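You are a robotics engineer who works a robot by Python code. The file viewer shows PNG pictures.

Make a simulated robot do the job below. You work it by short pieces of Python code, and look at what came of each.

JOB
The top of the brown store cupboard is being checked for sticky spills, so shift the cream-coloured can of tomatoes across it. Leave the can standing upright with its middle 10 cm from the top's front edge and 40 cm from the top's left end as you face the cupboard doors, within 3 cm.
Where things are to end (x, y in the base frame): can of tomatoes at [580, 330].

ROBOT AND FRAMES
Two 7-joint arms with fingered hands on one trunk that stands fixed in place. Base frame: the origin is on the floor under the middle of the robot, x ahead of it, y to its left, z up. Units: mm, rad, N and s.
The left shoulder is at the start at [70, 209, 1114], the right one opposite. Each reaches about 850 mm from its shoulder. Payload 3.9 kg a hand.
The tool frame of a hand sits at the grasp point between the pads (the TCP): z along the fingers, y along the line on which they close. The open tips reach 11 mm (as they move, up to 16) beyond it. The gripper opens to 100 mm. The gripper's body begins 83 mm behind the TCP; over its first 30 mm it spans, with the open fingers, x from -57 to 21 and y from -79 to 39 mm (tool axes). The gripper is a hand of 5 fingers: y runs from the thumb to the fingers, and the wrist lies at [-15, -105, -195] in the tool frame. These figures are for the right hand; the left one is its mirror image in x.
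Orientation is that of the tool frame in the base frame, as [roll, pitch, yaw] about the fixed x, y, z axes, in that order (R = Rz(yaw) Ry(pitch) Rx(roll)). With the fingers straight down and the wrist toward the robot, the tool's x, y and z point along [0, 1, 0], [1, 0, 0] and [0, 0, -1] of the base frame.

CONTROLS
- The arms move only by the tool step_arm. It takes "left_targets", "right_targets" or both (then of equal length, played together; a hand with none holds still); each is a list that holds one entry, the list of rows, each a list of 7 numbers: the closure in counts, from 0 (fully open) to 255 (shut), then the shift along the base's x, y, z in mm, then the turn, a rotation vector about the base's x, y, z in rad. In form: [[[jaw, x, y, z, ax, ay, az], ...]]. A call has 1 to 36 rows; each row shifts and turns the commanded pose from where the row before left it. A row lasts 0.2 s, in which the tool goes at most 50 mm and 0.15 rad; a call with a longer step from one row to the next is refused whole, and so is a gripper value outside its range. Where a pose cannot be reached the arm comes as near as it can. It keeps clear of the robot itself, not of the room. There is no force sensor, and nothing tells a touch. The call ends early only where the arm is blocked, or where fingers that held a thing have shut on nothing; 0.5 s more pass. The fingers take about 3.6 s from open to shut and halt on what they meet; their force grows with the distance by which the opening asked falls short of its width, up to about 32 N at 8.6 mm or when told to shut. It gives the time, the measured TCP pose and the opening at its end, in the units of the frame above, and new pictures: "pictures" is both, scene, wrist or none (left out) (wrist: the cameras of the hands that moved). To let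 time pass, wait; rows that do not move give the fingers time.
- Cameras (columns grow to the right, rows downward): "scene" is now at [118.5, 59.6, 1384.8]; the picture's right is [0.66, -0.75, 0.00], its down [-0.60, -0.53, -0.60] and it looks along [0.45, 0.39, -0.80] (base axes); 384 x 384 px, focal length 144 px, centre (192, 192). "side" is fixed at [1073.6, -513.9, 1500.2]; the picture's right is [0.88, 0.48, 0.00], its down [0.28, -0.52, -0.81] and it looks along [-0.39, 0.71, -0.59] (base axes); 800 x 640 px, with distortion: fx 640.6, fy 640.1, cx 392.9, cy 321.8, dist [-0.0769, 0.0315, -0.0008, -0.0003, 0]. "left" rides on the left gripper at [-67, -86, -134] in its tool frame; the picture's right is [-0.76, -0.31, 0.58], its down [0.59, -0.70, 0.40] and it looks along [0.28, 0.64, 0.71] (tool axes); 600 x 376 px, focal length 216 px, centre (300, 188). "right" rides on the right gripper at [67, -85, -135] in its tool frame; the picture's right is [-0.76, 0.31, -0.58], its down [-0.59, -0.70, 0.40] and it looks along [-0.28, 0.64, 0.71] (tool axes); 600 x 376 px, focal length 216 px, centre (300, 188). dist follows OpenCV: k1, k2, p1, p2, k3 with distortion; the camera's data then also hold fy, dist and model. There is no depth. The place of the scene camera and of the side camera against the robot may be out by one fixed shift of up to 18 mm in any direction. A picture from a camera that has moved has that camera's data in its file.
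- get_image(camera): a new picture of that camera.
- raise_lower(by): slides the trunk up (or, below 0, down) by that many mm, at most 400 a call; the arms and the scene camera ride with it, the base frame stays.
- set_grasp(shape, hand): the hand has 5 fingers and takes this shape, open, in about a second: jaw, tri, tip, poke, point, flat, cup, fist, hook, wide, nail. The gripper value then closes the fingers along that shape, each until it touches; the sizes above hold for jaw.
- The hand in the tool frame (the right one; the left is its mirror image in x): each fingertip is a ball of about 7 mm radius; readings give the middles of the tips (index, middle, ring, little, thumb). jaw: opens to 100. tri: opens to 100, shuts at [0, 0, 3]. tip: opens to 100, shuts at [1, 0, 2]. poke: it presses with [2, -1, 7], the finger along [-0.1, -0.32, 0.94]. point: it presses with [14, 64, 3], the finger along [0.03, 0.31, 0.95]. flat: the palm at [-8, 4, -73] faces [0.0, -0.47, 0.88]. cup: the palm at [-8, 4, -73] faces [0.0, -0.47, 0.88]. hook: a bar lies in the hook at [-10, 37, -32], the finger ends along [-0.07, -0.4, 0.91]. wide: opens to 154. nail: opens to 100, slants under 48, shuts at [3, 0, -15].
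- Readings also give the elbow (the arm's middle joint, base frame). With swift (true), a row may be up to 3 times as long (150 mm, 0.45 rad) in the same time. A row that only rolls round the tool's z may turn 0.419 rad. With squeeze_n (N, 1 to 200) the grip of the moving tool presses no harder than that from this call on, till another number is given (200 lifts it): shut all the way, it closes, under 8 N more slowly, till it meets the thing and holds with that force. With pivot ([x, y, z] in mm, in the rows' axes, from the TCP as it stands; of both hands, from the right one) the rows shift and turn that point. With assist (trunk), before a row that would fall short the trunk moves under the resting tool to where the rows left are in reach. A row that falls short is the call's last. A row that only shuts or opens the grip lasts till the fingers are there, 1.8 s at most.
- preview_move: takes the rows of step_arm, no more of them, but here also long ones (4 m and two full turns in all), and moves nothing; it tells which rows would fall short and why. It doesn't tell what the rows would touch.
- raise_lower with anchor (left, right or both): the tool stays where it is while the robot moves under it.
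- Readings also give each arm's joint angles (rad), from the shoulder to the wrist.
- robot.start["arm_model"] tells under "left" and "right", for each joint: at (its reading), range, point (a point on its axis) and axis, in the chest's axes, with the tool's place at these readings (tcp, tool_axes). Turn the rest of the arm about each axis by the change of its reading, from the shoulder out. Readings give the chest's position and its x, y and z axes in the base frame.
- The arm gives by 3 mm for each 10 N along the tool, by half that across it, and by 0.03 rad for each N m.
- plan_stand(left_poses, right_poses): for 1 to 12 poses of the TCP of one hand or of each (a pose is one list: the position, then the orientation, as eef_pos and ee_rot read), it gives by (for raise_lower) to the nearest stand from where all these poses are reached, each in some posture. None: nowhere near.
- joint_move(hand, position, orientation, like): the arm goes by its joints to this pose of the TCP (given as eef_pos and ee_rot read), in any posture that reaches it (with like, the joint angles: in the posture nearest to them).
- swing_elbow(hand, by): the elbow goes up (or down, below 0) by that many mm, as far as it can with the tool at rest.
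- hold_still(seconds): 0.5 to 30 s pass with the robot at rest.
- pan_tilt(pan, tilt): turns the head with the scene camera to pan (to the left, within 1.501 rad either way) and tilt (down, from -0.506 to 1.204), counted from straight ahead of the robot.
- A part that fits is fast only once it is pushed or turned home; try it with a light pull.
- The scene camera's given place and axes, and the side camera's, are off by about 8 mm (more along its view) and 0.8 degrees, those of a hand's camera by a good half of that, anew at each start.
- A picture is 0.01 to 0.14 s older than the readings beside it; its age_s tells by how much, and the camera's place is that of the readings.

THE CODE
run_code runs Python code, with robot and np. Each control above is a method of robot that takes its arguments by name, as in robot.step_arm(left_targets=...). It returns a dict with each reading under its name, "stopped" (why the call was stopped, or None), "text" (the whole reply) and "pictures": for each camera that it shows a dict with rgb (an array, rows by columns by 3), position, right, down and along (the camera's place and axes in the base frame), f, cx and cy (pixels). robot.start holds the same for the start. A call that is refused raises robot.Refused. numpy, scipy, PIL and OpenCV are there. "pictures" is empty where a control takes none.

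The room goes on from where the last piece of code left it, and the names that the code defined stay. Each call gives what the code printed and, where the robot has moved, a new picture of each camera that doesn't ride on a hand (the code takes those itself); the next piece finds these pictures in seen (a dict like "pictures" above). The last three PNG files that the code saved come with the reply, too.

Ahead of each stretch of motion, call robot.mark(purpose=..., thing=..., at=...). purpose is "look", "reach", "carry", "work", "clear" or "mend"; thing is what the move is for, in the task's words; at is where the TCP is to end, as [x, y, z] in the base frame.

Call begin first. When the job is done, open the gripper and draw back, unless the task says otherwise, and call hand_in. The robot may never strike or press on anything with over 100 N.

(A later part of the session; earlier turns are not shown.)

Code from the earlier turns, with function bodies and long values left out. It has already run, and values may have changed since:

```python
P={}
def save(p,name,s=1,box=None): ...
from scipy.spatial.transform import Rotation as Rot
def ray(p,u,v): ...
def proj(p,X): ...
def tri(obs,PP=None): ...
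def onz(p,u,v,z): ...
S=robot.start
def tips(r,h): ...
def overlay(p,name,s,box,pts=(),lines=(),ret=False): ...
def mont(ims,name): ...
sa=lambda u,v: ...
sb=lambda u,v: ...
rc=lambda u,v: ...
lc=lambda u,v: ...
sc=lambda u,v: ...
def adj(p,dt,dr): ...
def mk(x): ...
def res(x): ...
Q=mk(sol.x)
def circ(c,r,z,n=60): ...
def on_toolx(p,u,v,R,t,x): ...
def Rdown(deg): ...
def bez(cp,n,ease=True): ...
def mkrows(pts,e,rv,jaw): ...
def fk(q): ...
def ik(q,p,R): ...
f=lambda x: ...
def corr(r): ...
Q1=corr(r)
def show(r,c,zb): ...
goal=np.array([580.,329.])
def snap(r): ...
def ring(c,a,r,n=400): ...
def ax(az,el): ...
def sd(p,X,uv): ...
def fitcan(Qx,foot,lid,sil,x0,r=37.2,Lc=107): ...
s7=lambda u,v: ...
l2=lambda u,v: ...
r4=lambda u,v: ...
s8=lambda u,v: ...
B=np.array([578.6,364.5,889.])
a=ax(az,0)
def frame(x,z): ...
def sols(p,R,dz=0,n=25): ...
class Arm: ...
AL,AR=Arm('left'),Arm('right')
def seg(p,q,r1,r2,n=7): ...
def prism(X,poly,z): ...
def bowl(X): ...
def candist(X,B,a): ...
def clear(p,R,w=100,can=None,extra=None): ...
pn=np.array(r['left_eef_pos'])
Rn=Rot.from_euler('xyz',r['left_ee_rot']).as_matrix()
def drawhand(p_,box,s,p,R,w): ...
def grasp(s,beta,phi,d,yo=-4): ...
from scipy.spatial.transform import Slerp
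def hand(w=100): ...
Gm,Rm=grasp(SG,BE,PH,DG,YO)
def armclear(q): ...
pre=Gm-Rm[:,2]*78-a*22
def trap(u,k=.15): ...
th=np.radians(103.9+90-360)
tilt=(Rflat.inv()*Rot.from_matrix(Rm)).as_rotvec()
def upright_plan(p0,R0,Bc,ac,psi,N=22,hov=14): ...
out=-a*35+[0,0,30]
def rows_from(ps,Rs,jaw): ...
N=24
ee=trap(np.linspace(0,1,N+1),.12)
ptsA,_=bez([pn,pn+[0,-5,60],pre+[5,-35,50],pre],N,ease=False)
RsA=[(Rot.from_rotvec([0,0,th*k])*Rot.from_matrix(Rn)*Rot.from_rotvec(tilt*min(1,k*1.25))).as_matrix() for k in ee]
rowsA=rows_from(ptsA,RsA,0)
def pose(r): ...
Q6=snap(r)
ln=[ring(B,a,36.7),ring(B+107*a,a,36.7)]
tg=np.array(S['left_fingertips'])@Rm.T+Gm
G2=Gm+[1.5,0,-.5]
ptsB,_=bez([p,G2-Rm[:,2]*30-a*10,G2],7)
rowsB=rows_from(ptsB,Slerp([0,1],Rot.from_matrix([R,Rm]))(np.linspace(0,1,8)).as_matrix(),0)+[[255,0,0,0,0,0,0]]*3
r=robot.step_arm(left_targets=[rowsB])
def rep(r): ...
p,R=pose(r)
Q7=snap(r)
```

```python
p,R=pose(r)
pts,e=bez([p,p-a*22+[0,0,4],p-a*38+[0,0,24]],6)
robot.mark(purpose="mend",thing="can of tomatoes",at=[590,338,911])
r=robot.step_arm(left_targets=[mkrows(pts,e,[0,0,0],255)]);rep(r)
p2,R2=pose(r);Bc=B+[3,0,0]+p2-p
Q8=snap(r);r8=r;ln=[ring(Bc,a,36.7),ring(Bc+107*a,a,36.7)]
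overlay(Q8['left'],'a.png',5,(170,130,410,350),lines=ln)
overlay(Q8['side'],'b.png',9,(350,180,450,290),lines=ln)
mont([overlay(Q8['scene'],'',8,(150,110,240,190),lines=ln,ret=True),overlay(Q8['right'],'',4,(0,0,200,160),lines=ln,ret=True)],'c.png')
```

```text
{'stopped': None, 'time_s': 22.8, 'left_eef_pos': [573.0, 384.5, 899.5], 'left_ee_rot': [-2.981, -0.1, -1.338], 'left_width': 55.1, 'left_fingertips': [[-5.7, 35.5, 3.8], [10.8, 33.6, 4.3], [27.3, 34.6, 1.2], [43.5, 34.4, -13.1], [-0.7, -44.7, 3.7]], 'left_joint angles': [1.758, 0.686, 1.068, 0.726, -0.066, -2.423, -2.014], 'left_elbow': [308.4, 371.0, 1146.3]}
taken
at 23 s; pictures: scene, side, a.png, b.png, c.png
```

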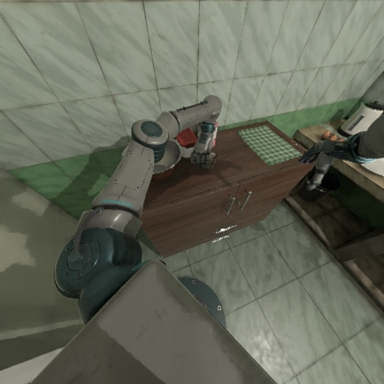

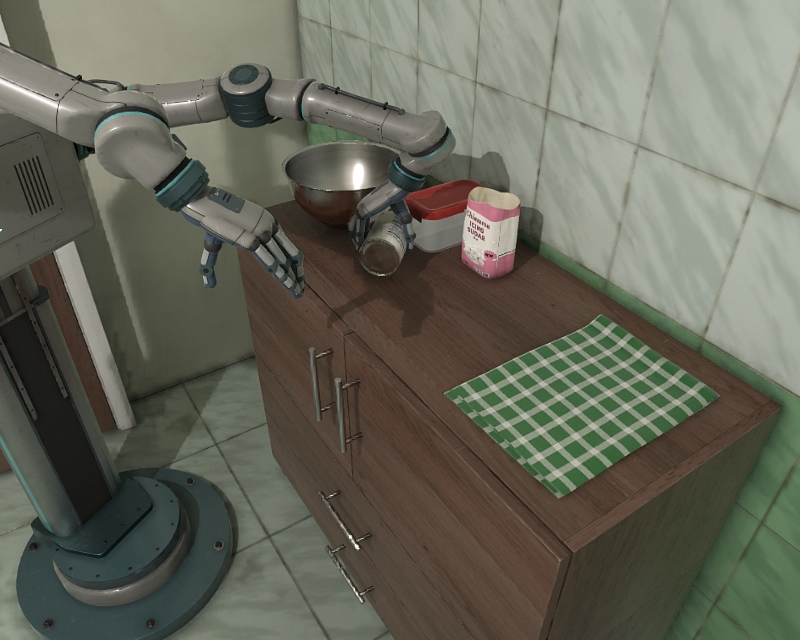

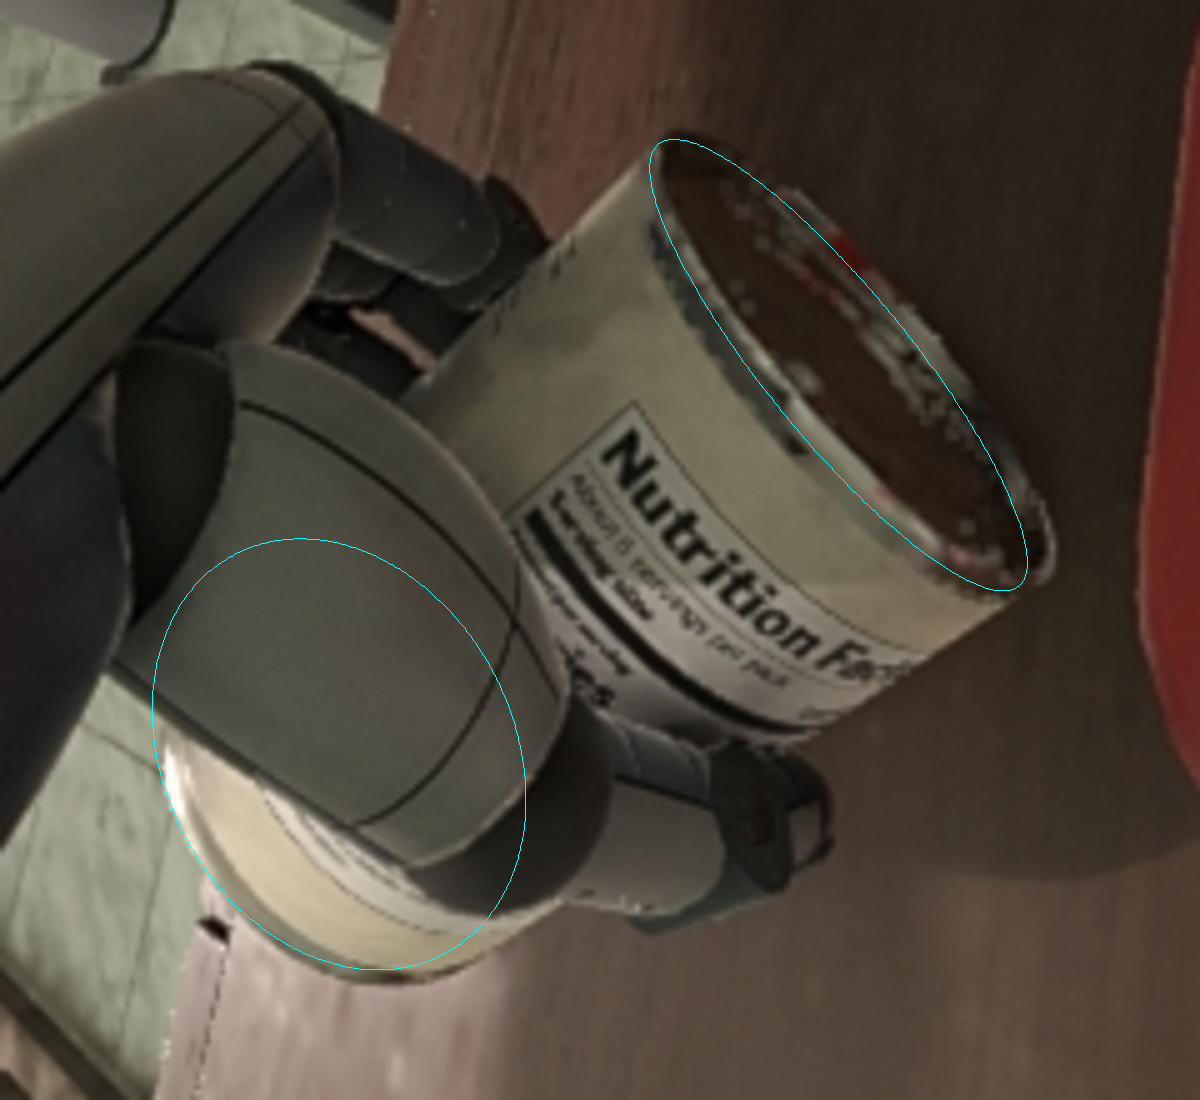

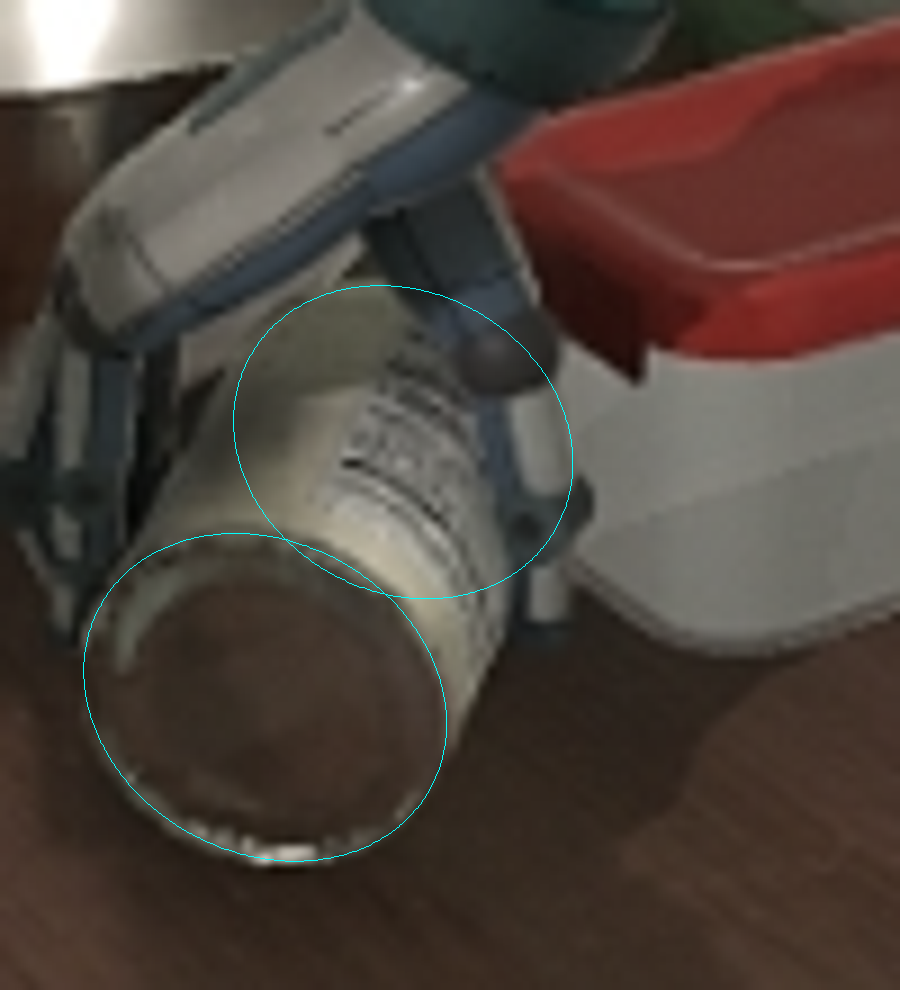

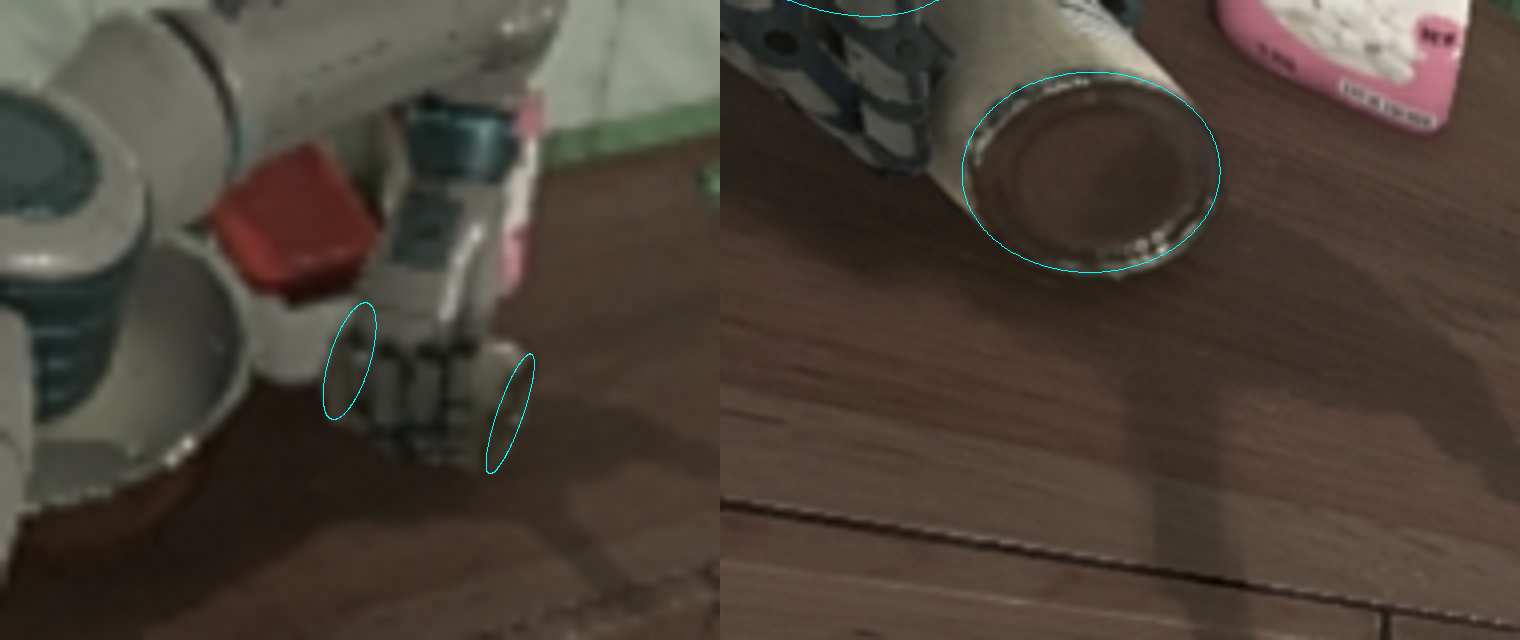

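```python
s9=lambda u,v:('side',(350+u/9,180+v/9));l5=lambda u,v:('left',(170+u/5,130+v/5))
foot=[s9(86,670),s9(125,785),s9(200,843),s9(290,864),s9(400,825),s9(448,725),s9(390,597),s9(240,535),r4(965,170),r4(1090,76),r4(1222,175),r4(1110,277),r4(1000,245),r4(1185,105),l5(162,760),l5(215,885),l5(300,960),l5(390,985),l5(450,972)]
lid=[l5(680,128),l5(650,165),l5(800,190),l5(930,320),l5(1030,470),l5(1054,550),l5(1020,594),l5(900,535),l5(780,415),l5(690,285)]
sil=[l5(545,250),l5(430,372),l5(900,685),l5(520,927),s9(200,410),s9(140,525),s9(485,690),r4(1150,65),r4(940,182)]
Bc,ac=fitcan(Q8,foot,lid,sil,np.r_[Bc,100*a],r=36.8,Lc=109.5);print(Bc,ac,R2.T@(Bc-p2),R2.T@ac)
def upright_plan(p0,R0,Bc,ac,psi,N=20,hov=14,ZT=851.5):
    bt=R0.T@(Bc-p0);at=R0.T@ac;ct=bt+55*at
    R1=Rot.align_vectors([[0,0,1]],[ac])[0].as_matrix()@R0
    R1=Rot.from_rotvec([0,0,np.radians(psi)-np.arctan2(R1[1,2],R1[0,2])]).as_matrix()@R1
    c0=p0+R0@ct;c1=np.r_[goal,ZT+55+hov]
    k=trap(np.linspace(0,1,N+1),.2)
    cs=c0+np.outer(k,c1-c0)+np.outer(np.sin(np.pi*k),[0,0,20])
    Rs=Slerp([0,1],Rot.from_matrix([R0,R1]))(k).as_matrix()
    ex=np.c_[np.vstack([ring(bt,at,36.8,24),ring(bt+109.5*at,at,36.8,24)]),np.zeros(48)]
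    return np.array([c-R@ct for c,R in zip(cs,Rs)]),Rs,ex
for psi in(20,28,35):
    ps,Rs,ex=upright_plan(p2,R2,Bc,ac,psi);q=np.array(r['left_joint angles']);mn={};qq=[]
    for p,R in zip(ps,Rs):
        q,er=AL.ik(q,p,R);qq.append(q[0])
        for k,v in clear(p,R,70,None,ex).items(): mn[k]=min(mn.get(k,(999,'')),v)
        for k,v in armclear(q).items(): mn['arm '+k]=min(mn.get('arm '+k,999),v)
    print(psi,q[0].round(2),np.min(qq,0).round(2),AL.fk(q)[2][0,[3,5]].round().tolist(),mn,clear(ps[-1]-[0,0,14],Rs[-1],70)['top'])
    rowsC=rows_from(ps,Rs,255)
    print(robot.preview_move(left_targets=[rowsC+[[255,0,0,-15,0,0,0],[0,*(-Rs[-1][:,2]*85),0,0,0],[0,-20,-10,70,0,0,0]]])['text'])
```

```text
[-0.7 -1.1 -0.9 -0.3  1.   0.8 -0.4 -1.  -0.7 -1.   0.4 -2.2 -0.7  0.4
 -0.1 -0.  -0.4 -1.2 -1.3 -0.1  0.2  0.  -0.3 -0.6 -0.1  0.7 -0.2 -0.3
 -0.3 -0.1  0.7 -0.6 -0.9 -2.1 -1.7  0.3  1.1 -0.4 -0. ]
[593.3112991  328.80895281 910.79750007] [-0.23199224  0.97149944  0.04866654] [59.70832934 -7.68415939 -4.18858188] [-0.98896533 -0.02209852 -0.14648971]
20 [ 1.9   0.7   0.65  1.91 -1.79 -2.33 -1.52] [ 1.76  0.69  0.65  0.73 -1.79 -2.42 -2.03] [[297.0, 382.0, 1166.0], [442.0, 176.0, 940.0]] {'bowl': (47, 'fingers'), 'box': (15, 'CAN'), 'bag': (55, 'cam'), 'top': (12, 'CAN'), 'arm bowl': 93, 'arm box': 124, 'arm bag': 83, 'arm top': 73} (9, 'fingers')
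max step 4.7 0.119 20
every row is in reach
left fingertips at the last pose, as now bent (base frame): [[481.0, 337.0, 994.0], [480.0, 334.0, 978.0], [475.0, 333.0, 963.0], [460.0, 327.0, 949.0], [509.0, 261.0, 992.0]]
28 [ 1.92  0.56  0.61  1.81 -1.52 -2.39 -1.39] [ 1.76  0.56  0.61  0.73 -1.52 -2.42 -2.02] [[316.0, 349.0, 1177.0], [465.0, 158.0, 940.0]] {'bowl': (47, 'fingers'), 'box': (15, 'CAN'), 'bag': (55, 'cam'), 'top': (12, 'CAN'), 'arm bowl': 103, 'arm box': 124, 'arm bag': 83, 'arm top': 76} (9, 'fingers')
max step 4.7 0.115 20
every row is in reach
left fingertips at the last pose, as now bent (base frame): [[479.0, 326.0, 995.0], [478.0, 323.0, 979.0], [473.0, 321.0, 963.0], [459.0, 313.0, 950.0], [517.0, 255.0, 992.0]]
35 [ 1.92  0.45  0.58  1.71 -1.32 -2.41 -1.32] [ 1.76  0.45  0.58  0.73 -1.32 -2.42 -2.01] [[329.0, 321.0, 1182.0], [486.0, 146.0, 940.0]] {'bowl': (47, 'fingers'), 'box': (15, 'CAN'), 'bag': (55, 'cam'), 'top': (12, 'CAN'), 'arm bowl': 103, 'arm box': 124, 'arm bag': 83, 'arm top': 77} (9, 'fingers')
max step 4.7 0.111 20
every row is in reach
left fingertips at the last pose, as now bent (base frame): [[479.0, 317.0, 994.0], [478.0, 313.0, 979.0], [473.0, 311.0, 963.0], [460.0, 301.0, 950.0], [525.0, 250.0, 992.0]]
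at 23 s; pictures: scene, side
```

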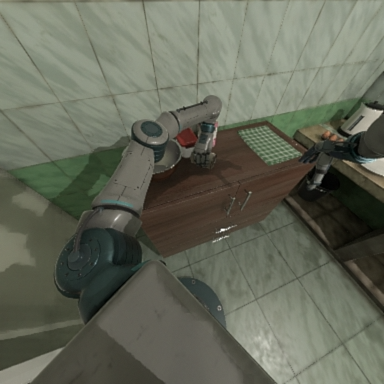

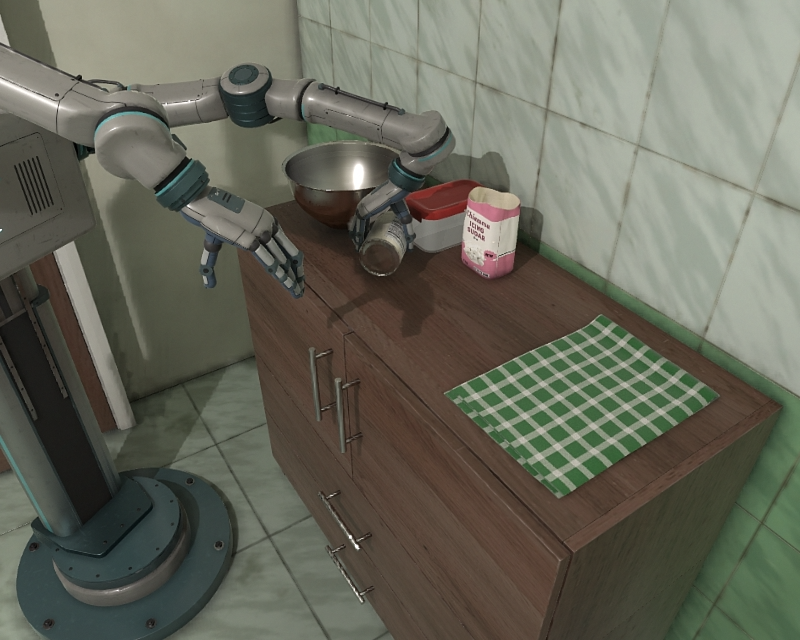

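```python
ps,Rs,ex=upright_plan(p2,R2,Bc,ac,28);rowsC=rows_from(ps,Rs,255)
bt=R2.T@(Bc-p2);at=R2.T@ac
robot.mark(purpose="mend",thing="can of tomatoes",at=(ps[-1]-[0,0,14]).round(1).tolist())
r=robot.step_arm(left_targets=[rowsC]);rep(r)
p3,R3=pose(r);B3=p3+R3@bt;a3=R3@at;print(B3,a3)
Q9=snap(r);r9=r;ln=[ring(B3,a3,36.8),ring(B3+109.5*a3,a3,36.8)]
overlay(Q9['left'],'a.png',5,(170,130,410,350),lines=ln)
overlay(Q9['side'],'b.png',9,(320,190,420,300),lines=ln)
mont([overlay(Q9['scene'],'',8,(170,120,260,200),lines=ln,ret=True),overlay(Q9['right'],'',4,(0,0,200,160),lines=ln,ret=True)],'c.png')
```

```text
max step 4.7 0.115 20
{'stopped': None, 'time_s': 27.3, 'left_eef_pos': [586.6, 342.0, 923.7], 'left_ee_rot': [-2.999, 1.422, -2.505], 'left_width': 55.1, 'left_fingertips': [[-6.1, 36.1, 3.4], [10.8, 33.6, 4.3], [28.3, 35.8, 0.9], [42.5, 35.8, -12.6], [0.6, -44.6, 4.2]], 'left_joint angles': [1.897, 0.583, 0.642, 1.812, -1.524, -2.428, -1.381], 'left_elbow': [316.6, 350.8, 1172.9]}
[579.48436138 328.02098586 865.42796582] [ 7.12987815e-04 -7.86880278e-04  9.99999436e-01]
taken
at 27 s; pictures: scene, side, a.png, b.png, c.png
```

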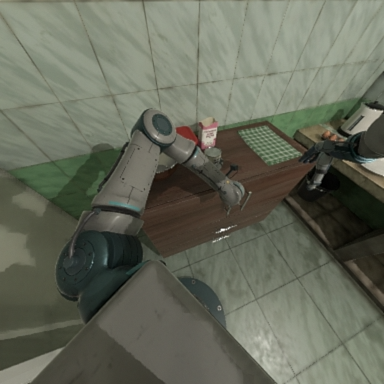

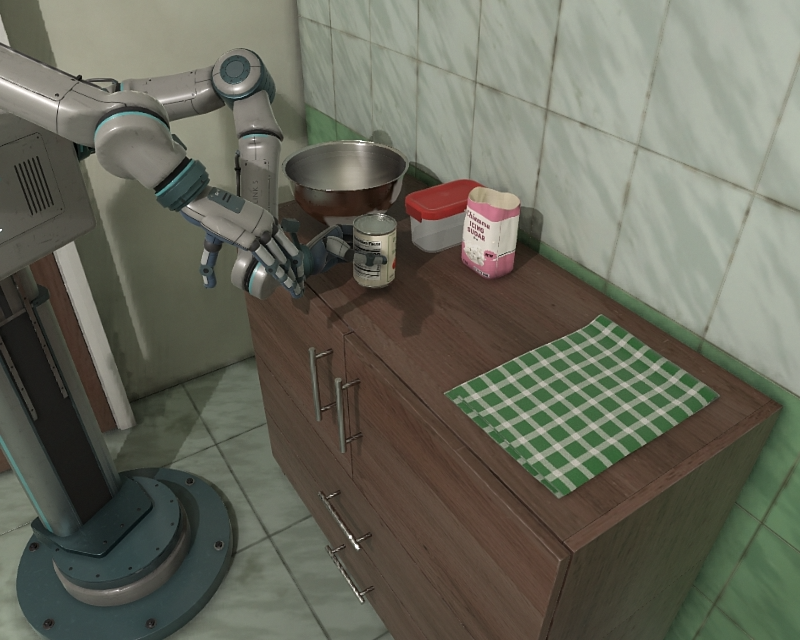

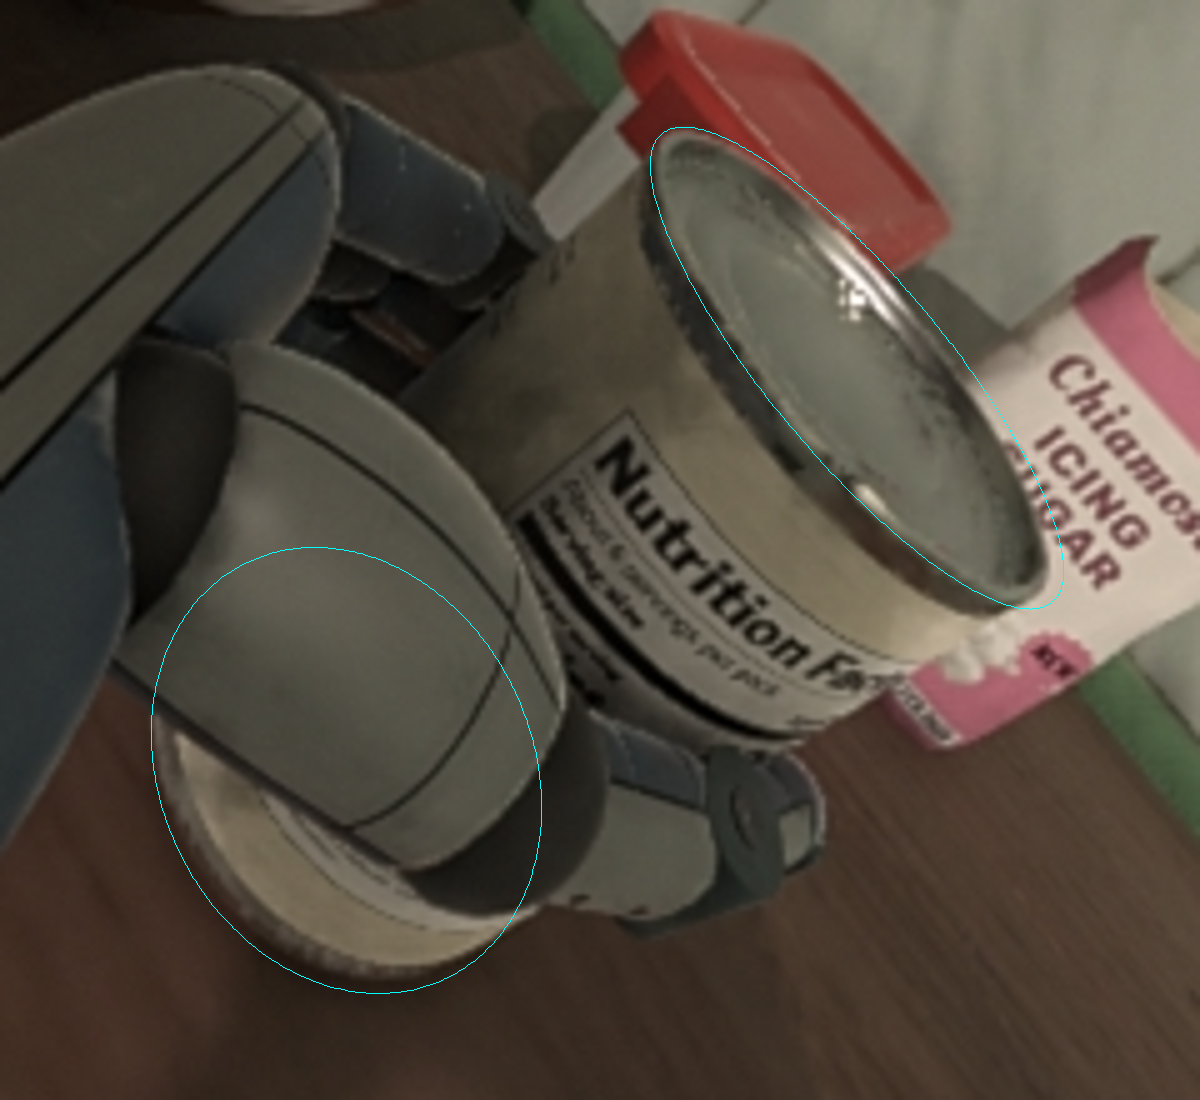

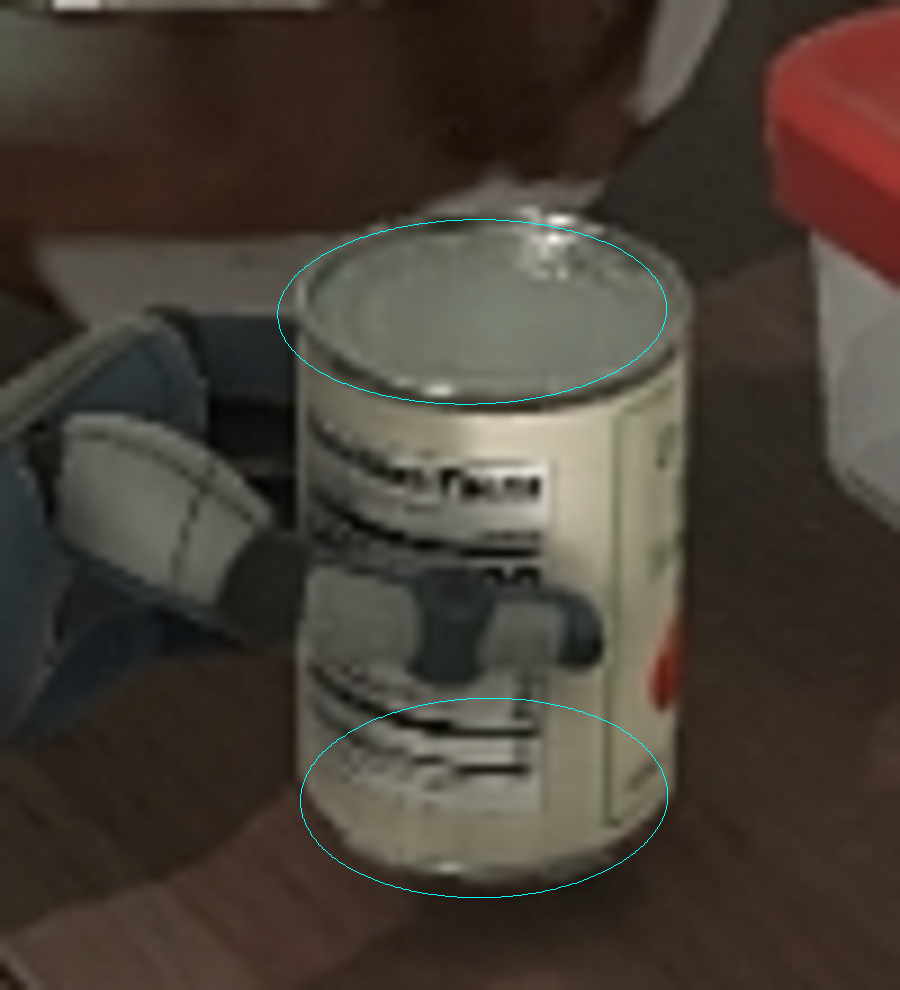

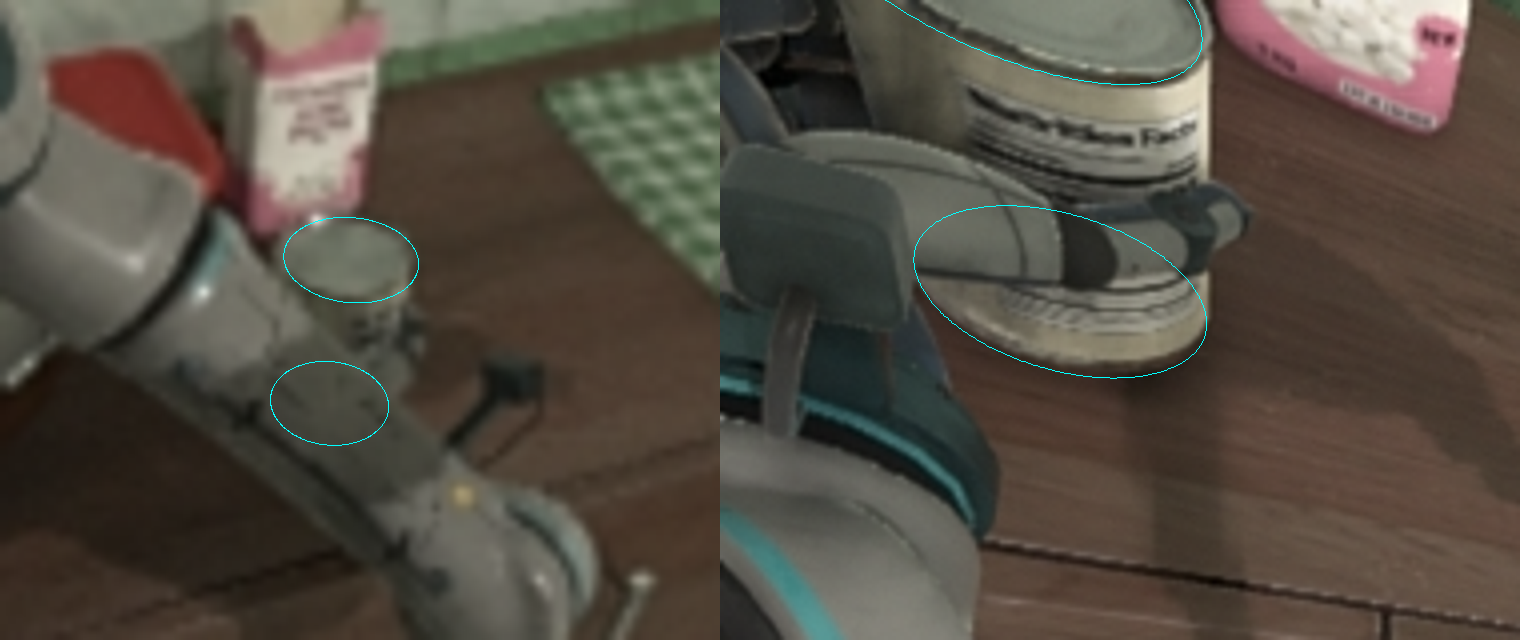

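```python
s9=lambda u,v:('side',(320+u/9,190+v/9))
foot=[s9(370,863),s9(480,886),s9(600,866),r4(1110,371),r4(1000,343),r4(1185,358),l5(158,750),l5(215,890),l5(300,957),l5(390,981)]
lid=[s9(293,315),s9(693,310),s9(490,408),s9(480,220),s9(370,385),s9(620,380),r4(1120,80),r4(1000,52),r4(1212,30),l5(680,131),l5(650,170),l5(800,193),l5(930,327),l5(1020,470),l5(1047,555),l5(1015,598),l5(790,435)]
sil=[s9(300,700),s9(298,450),s9(686,500),s9(677,750),r4(1212,120),r4(1211,300),r4(865,70),l5(545,252),l5(430,372),l5(880,697),l5(520,922)]
B4,a4=fitcan(Q9,foot,lid,sil,np.r_[B3,100*a3],r=36.6,Lc=108.5);print(B4,a4)
Qs={k:Q9[k] for k in('side','right')};flt=lambda L_:[o for o in L_ if o[0]!='left']
print(fitcan(Q9,flt(foot),flt(lid),flt(sil),np.r_[B3,100*a3],r=36.6,Lc=108.5))
# the same fit on the can standing at the start, as the reference for tilt and the top's height
s6=lambda u,v:('side',(390+u/6,170+v/6));r7_=lambda u,v:('right',(120+u/7,v/7));l7=lambda u,v:('left',(320+u/7,v/7));l3=lambda u,v:('l1',(150+u/3,60+v/3))
Q0=dict(Q);Q0['l1']=Q1['left']
print(fitcan(Q0,[s6(410,873),s6(320,848),s6(500,852),r7_(560,612),r7_(420,555),l7(780,757),l3(722,620),l3(650,709),l3(695,552)],
[s6(297,480),s6(570,487),s6(430,412),s6(435,558),r7_(490,6),r7_(700,290),r7_(767,225),r7_(424,65),l7(602,440),l7(932,315),l7(850,255),l7(690,498),l3(405,575),l3(520,443),l3(618,560),l3(500,694)],
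[s6(287,650),s6(557,650),r7_(380,290),r7_(705,420),l3(640,513),l3(600,706)],np.r_[740,343,853,0,0,100.],r=36.6,Lc=108.5))
```

```text
[ 0.8  1.   1.   0.6  0.8 -0.3 -1.1 -0.9  0.1 -0.1  0.  -1.6 -0.3 -0.5
  0.3 -0.1  0.2  0.4 -2.9 -0.8 -0.4 -0.6 -0.5  0.2  0.7  0.4 -1.3 -0.7
  0.  -1.  -0.2 -2.4 -1.4  2.3 -0.9 -0.1 -0.2  0.3 -0. ]
[580.19397082 330.05616302 864.72448121] [0.00534697 0.00802446 0.99995351]
[ 0.3  0.6  0.6  0.1 -0.2 -0.1 -0.3 -1.2 -0.4  0.2  0.1 -0.   0.4 -0.8
  0.  -0.8 -0.2 -0.7 -0.   0.  -0.3 -0.  -0. ]
(array([581.04691678, 329.04694516, 867.04929755]), array([ 0.01605265, -0.00355271,  0.99986484]))
[ 0.7  0.5  1.   0.1  0.6  0.7 -0.4 -0.2 -0.7  0.3 -1.   0.1 -1.4 -0.1
 -2.1 -0.9 -0.2 -1.2  0.1 -0.5 -1.8  0.1 -0.2 -0.3 -0.9 -0.3 -1.1  0.2
 -1.8  0.4 -0.5  0. ]
(array([739.77553713, 343.56740706, 853.52188189]), array([-0.00410543, -0.01315623,  0.99990503]))
at 27 s; pictures: none, as the robot has not moved
```

```python
robot.mark(purpose="carry",thing="can of tomatoes",at=(p3-[0,0,15]).round(1).tolist())
r=robot.step_arm(left_targets=[[[255,0,0,-d,0,0,0] for d in(4,5,4,2)]]);rep(r)
p4,R4=pose(r);print(p4-p3,Rot.from_matrix(R4@R3.T).as_rotvec())
Q10=snap(r);ln=[circ([580,330],36.6,853),circ([580,330],36.6,961.5)]
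mont([overlay(Q9['side'],'',7,(320,190,420,300),lines=ln,ret=True),overlay(Q10['side'],'',7,(320,190,420,300),lines=ln,ret=True)],'b.png')
mont([overlay(Q9['left'],'',3,(170,130,410,350),ret=True),overlay(Q10['left'],'',3,(170,130,410,350),ret=True)],'a.png')
```

```text
{'stopped': None, 'time_s': 28.4, 'left_eef_pos': [587.0, 341.1, 910.7], 'left_ee_rot': [-3.005, 1.423, -2.513], 'left_width': 55.0, 'left_fingertips': [[-6.1, 36.1, 3.4], [10.8, 33.6, 4.3], [27.5, 36.2, 0.9], [42.5, 35.8, -12.6], [-0.9, -44.9, 4.0]], 'left_joint angles': [1.859, 0.572, 0.648, 1.784, -1.539, -2.423, -1.372], 'left_elbow': [319.7, 351.8, 1162.2]}
[  0.4  -0.9 -13. ] [ 0.00130621 -0.00028235 -0.00206585]
taken
at 28 s; pictures: scene, side, b.png, a.png
```

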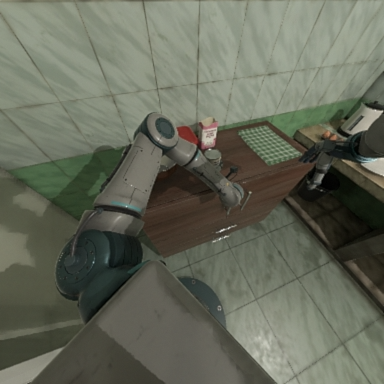

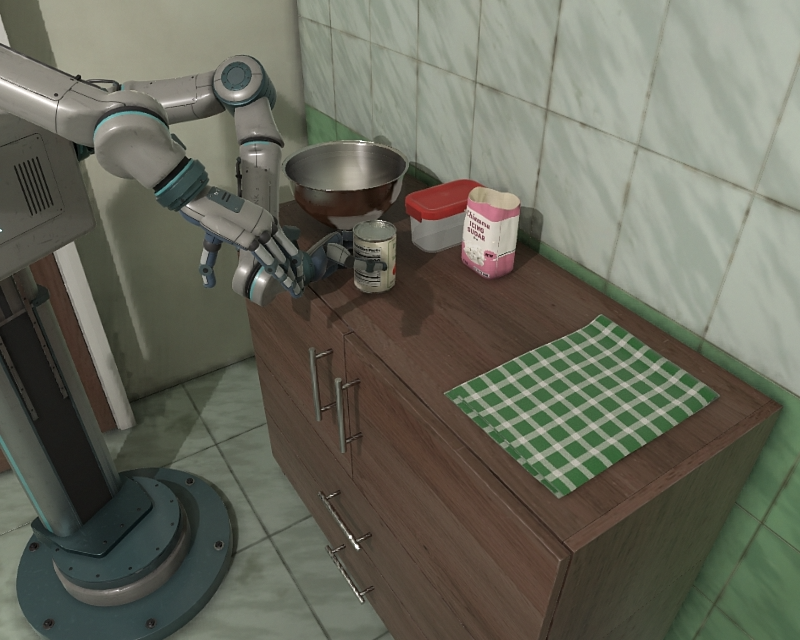

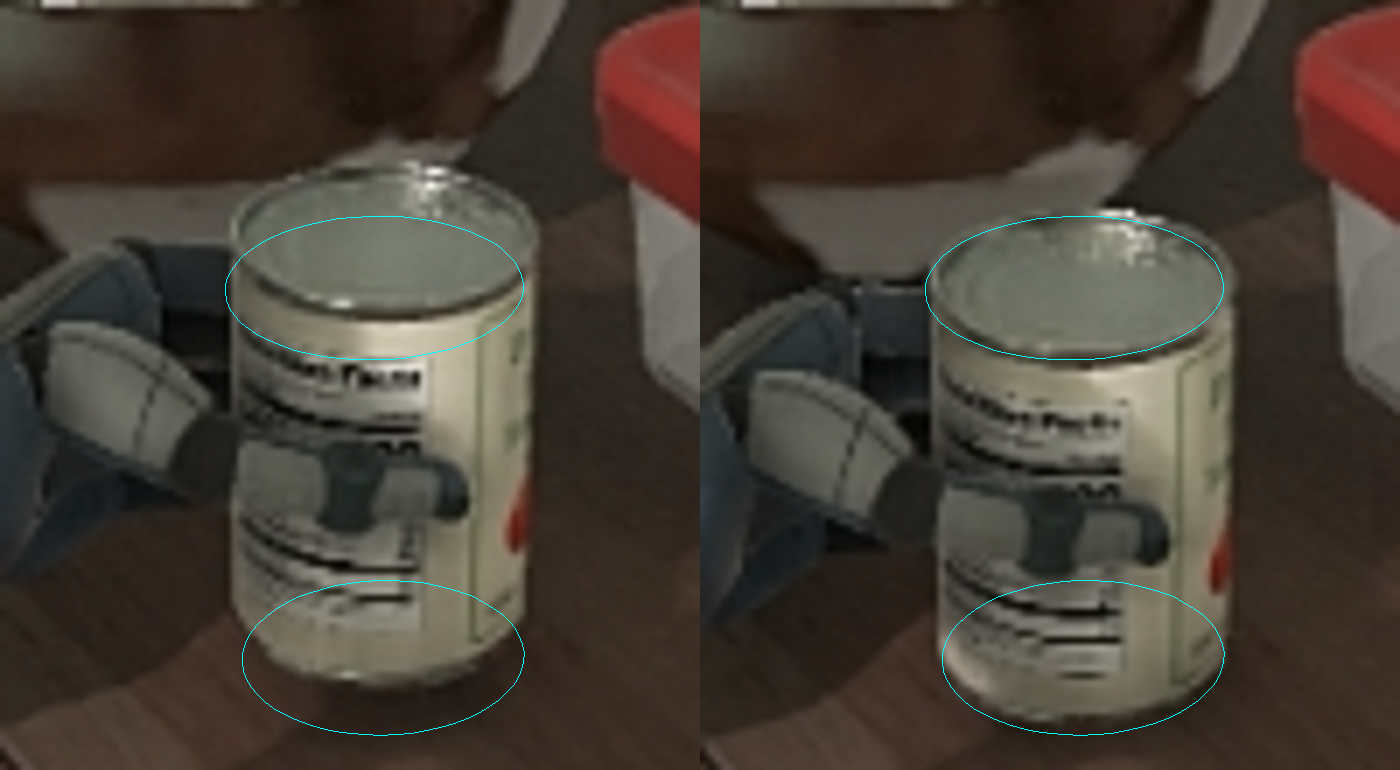

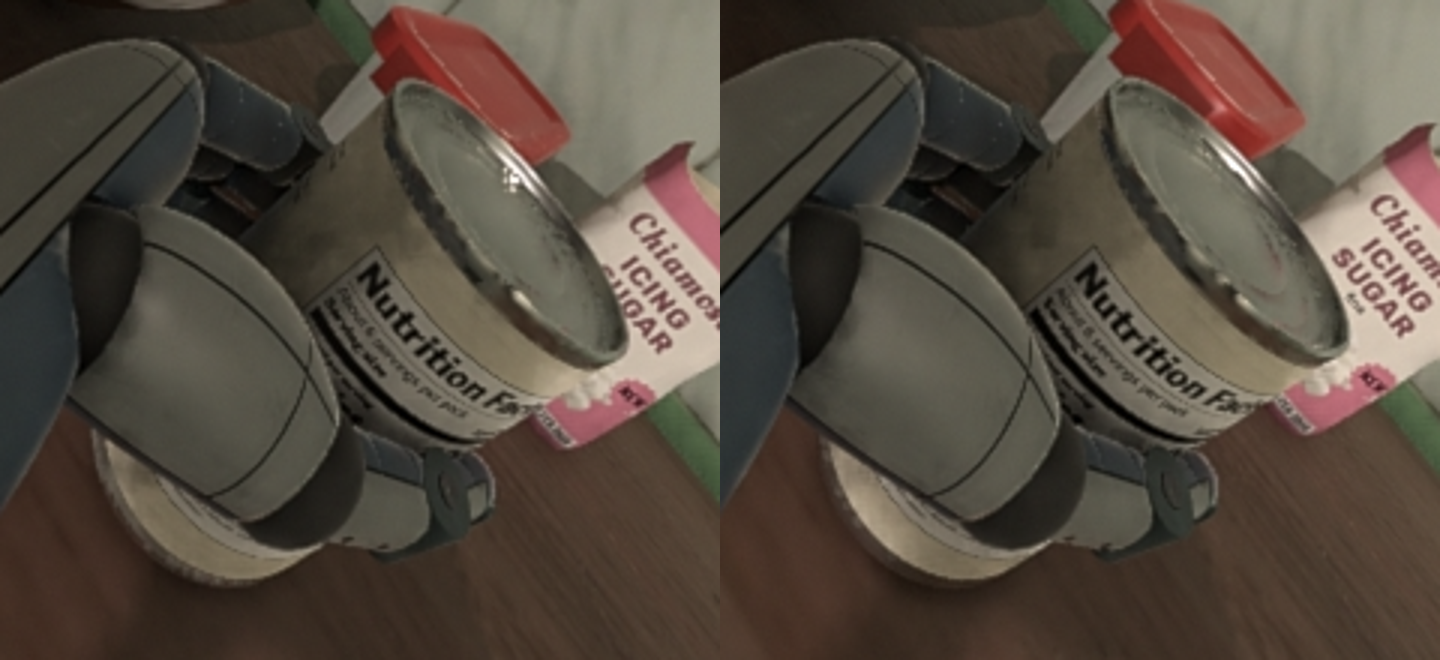

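```python
zt,yt=R4[:,2],R4[:,1]
end=p4-zt*125-yt*8+[0,0,65]
pts,e=bez([p4,p4-zt*15-yt*9+[0,0,3],p4-zt*110-yt*6,end],9)
print([ {k:v[0] for k,v in clear(p,R4,100,(np.array([581,330,853.]),np.array([0,0,1.]))).items()} for p in pts])
rows=[[0,0,0,0,0,0,0]]*2+mkrows(pts,e,[0,0,0],0)
pv=robot.preview_move(left_targets=[rows])['text'];print(pv)
if pv.startswith('every row'):
    robot.mark(purpose="clear",thing="can of tomatoes",at=end.round(1).tolist())
    r=robot.step_arm(left_targets=[rows[:1]]);rep(r)
    if r['left_width']>95:
        r=robot.step_arm(left_targets=[rows[2:]]);rep(r)
    Q11=snap(r)
    overlay(Q11['side'],'b.png',4,(270,130,530,320),lines=ln)
    mont([overlay(Q11['left'],'',2,(150,0,600,376),lines=ln,ret=True),overlay(Q11['right'],'',3,(0,0,200,160),lines=ln,ret=True)],'a.png')
    d=np.abs(Q11['side']['rgb'].astype(int)-P['side']['rgb'].astype(int)).clip(0,80)*3
    save({'rgb':d},'c.png',2,(230,100,800,620))
```

```text
[{'bowl': 77, 'box': 72, 'bag': 136, 'top': 10, 'can': 7}, {'bowl': 78, 'box': 79, 'bag': 144, 'top': 12, 'can': 8}, {'bowl': 78, 'box': 93, 'bag': 159, 'top': 16, 'can': 11}, {'bowl': 78, 'box': 110, 'bag': 178, 'top': 21, 'can': 18}, {'bowl': 78, 'box': 128, 'bag': 200, 'top': 30, 'can': 30}, {'bowl': 74, 'box': 146, 'bag': 222, 'top': 41, 'can': 46}, {'bowl': 71, 'box': 162, 'bag': 240, 'top': 56, 'can': 61}, {'bowl': 71, 'box': 172, 'bag': 252, 'top': 72, 'can': 73}, {'bowl': 71, 'box': 179, 'bag': 258, 'top': 86, 'can': 80}, {'bowl': 72, 'box': 182, 'bag': 260, 'top': 94, 'can': 83}]
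every row is in reach
left fingertips at the last pose, as now bent (base frame): [[468.0, 311.0, 996.0], [467.0, 307.0, 980.0], [462.0, 306.0, 964.0], [448.0, 298.0, 951.0], [506.0, 239.0, 993.0]]
{'stopped': None, 'time_s': 29.7, 'left_eef_pos': [587.1, 342.6, 910.3], 'left_ee_rot': [-2.996, 1.419, -2.503], 'left_width': 97.7, 'left_fingertips': [[-5.5, 56.6, -0.1], [10.1, 56.7, 4.0], [27.8, 57.7, 1.1], [42.7, 52.6, -20.7], [-1.4, -58.5, 2.5]], 'left_joint angles': [1.859, 0.574, 0.649, 1.785, -1.539, -2.419, -1.377], 'left_elbow': [319.7, 351.8, 1162.2]}
{'stopped': None, 'time_s': 32.1, 'left_eef_pos': [479.2, 277.3, 992.3], 'left_ee_rot': [-2.996, 1.419, -2.503], 'left_width': 97.7, 'left_fingertips': [[-5.5, 56.6, -0.1], [10.1, 56.7, 4.0], [27.9, 56.7, 0.4], [42.7, 52.6, -20.7], [-0.2, -58.7, 1.9]], 'left_joint angles': [2.335, 0.255, 0.487, 2.243, -0.983, -2.4, -1.066], 'left_elbow': [291.1, 265.8, 1288.5]}
taken
at 32 s; pictures: scene, side, b.png, a.png, c.png
```

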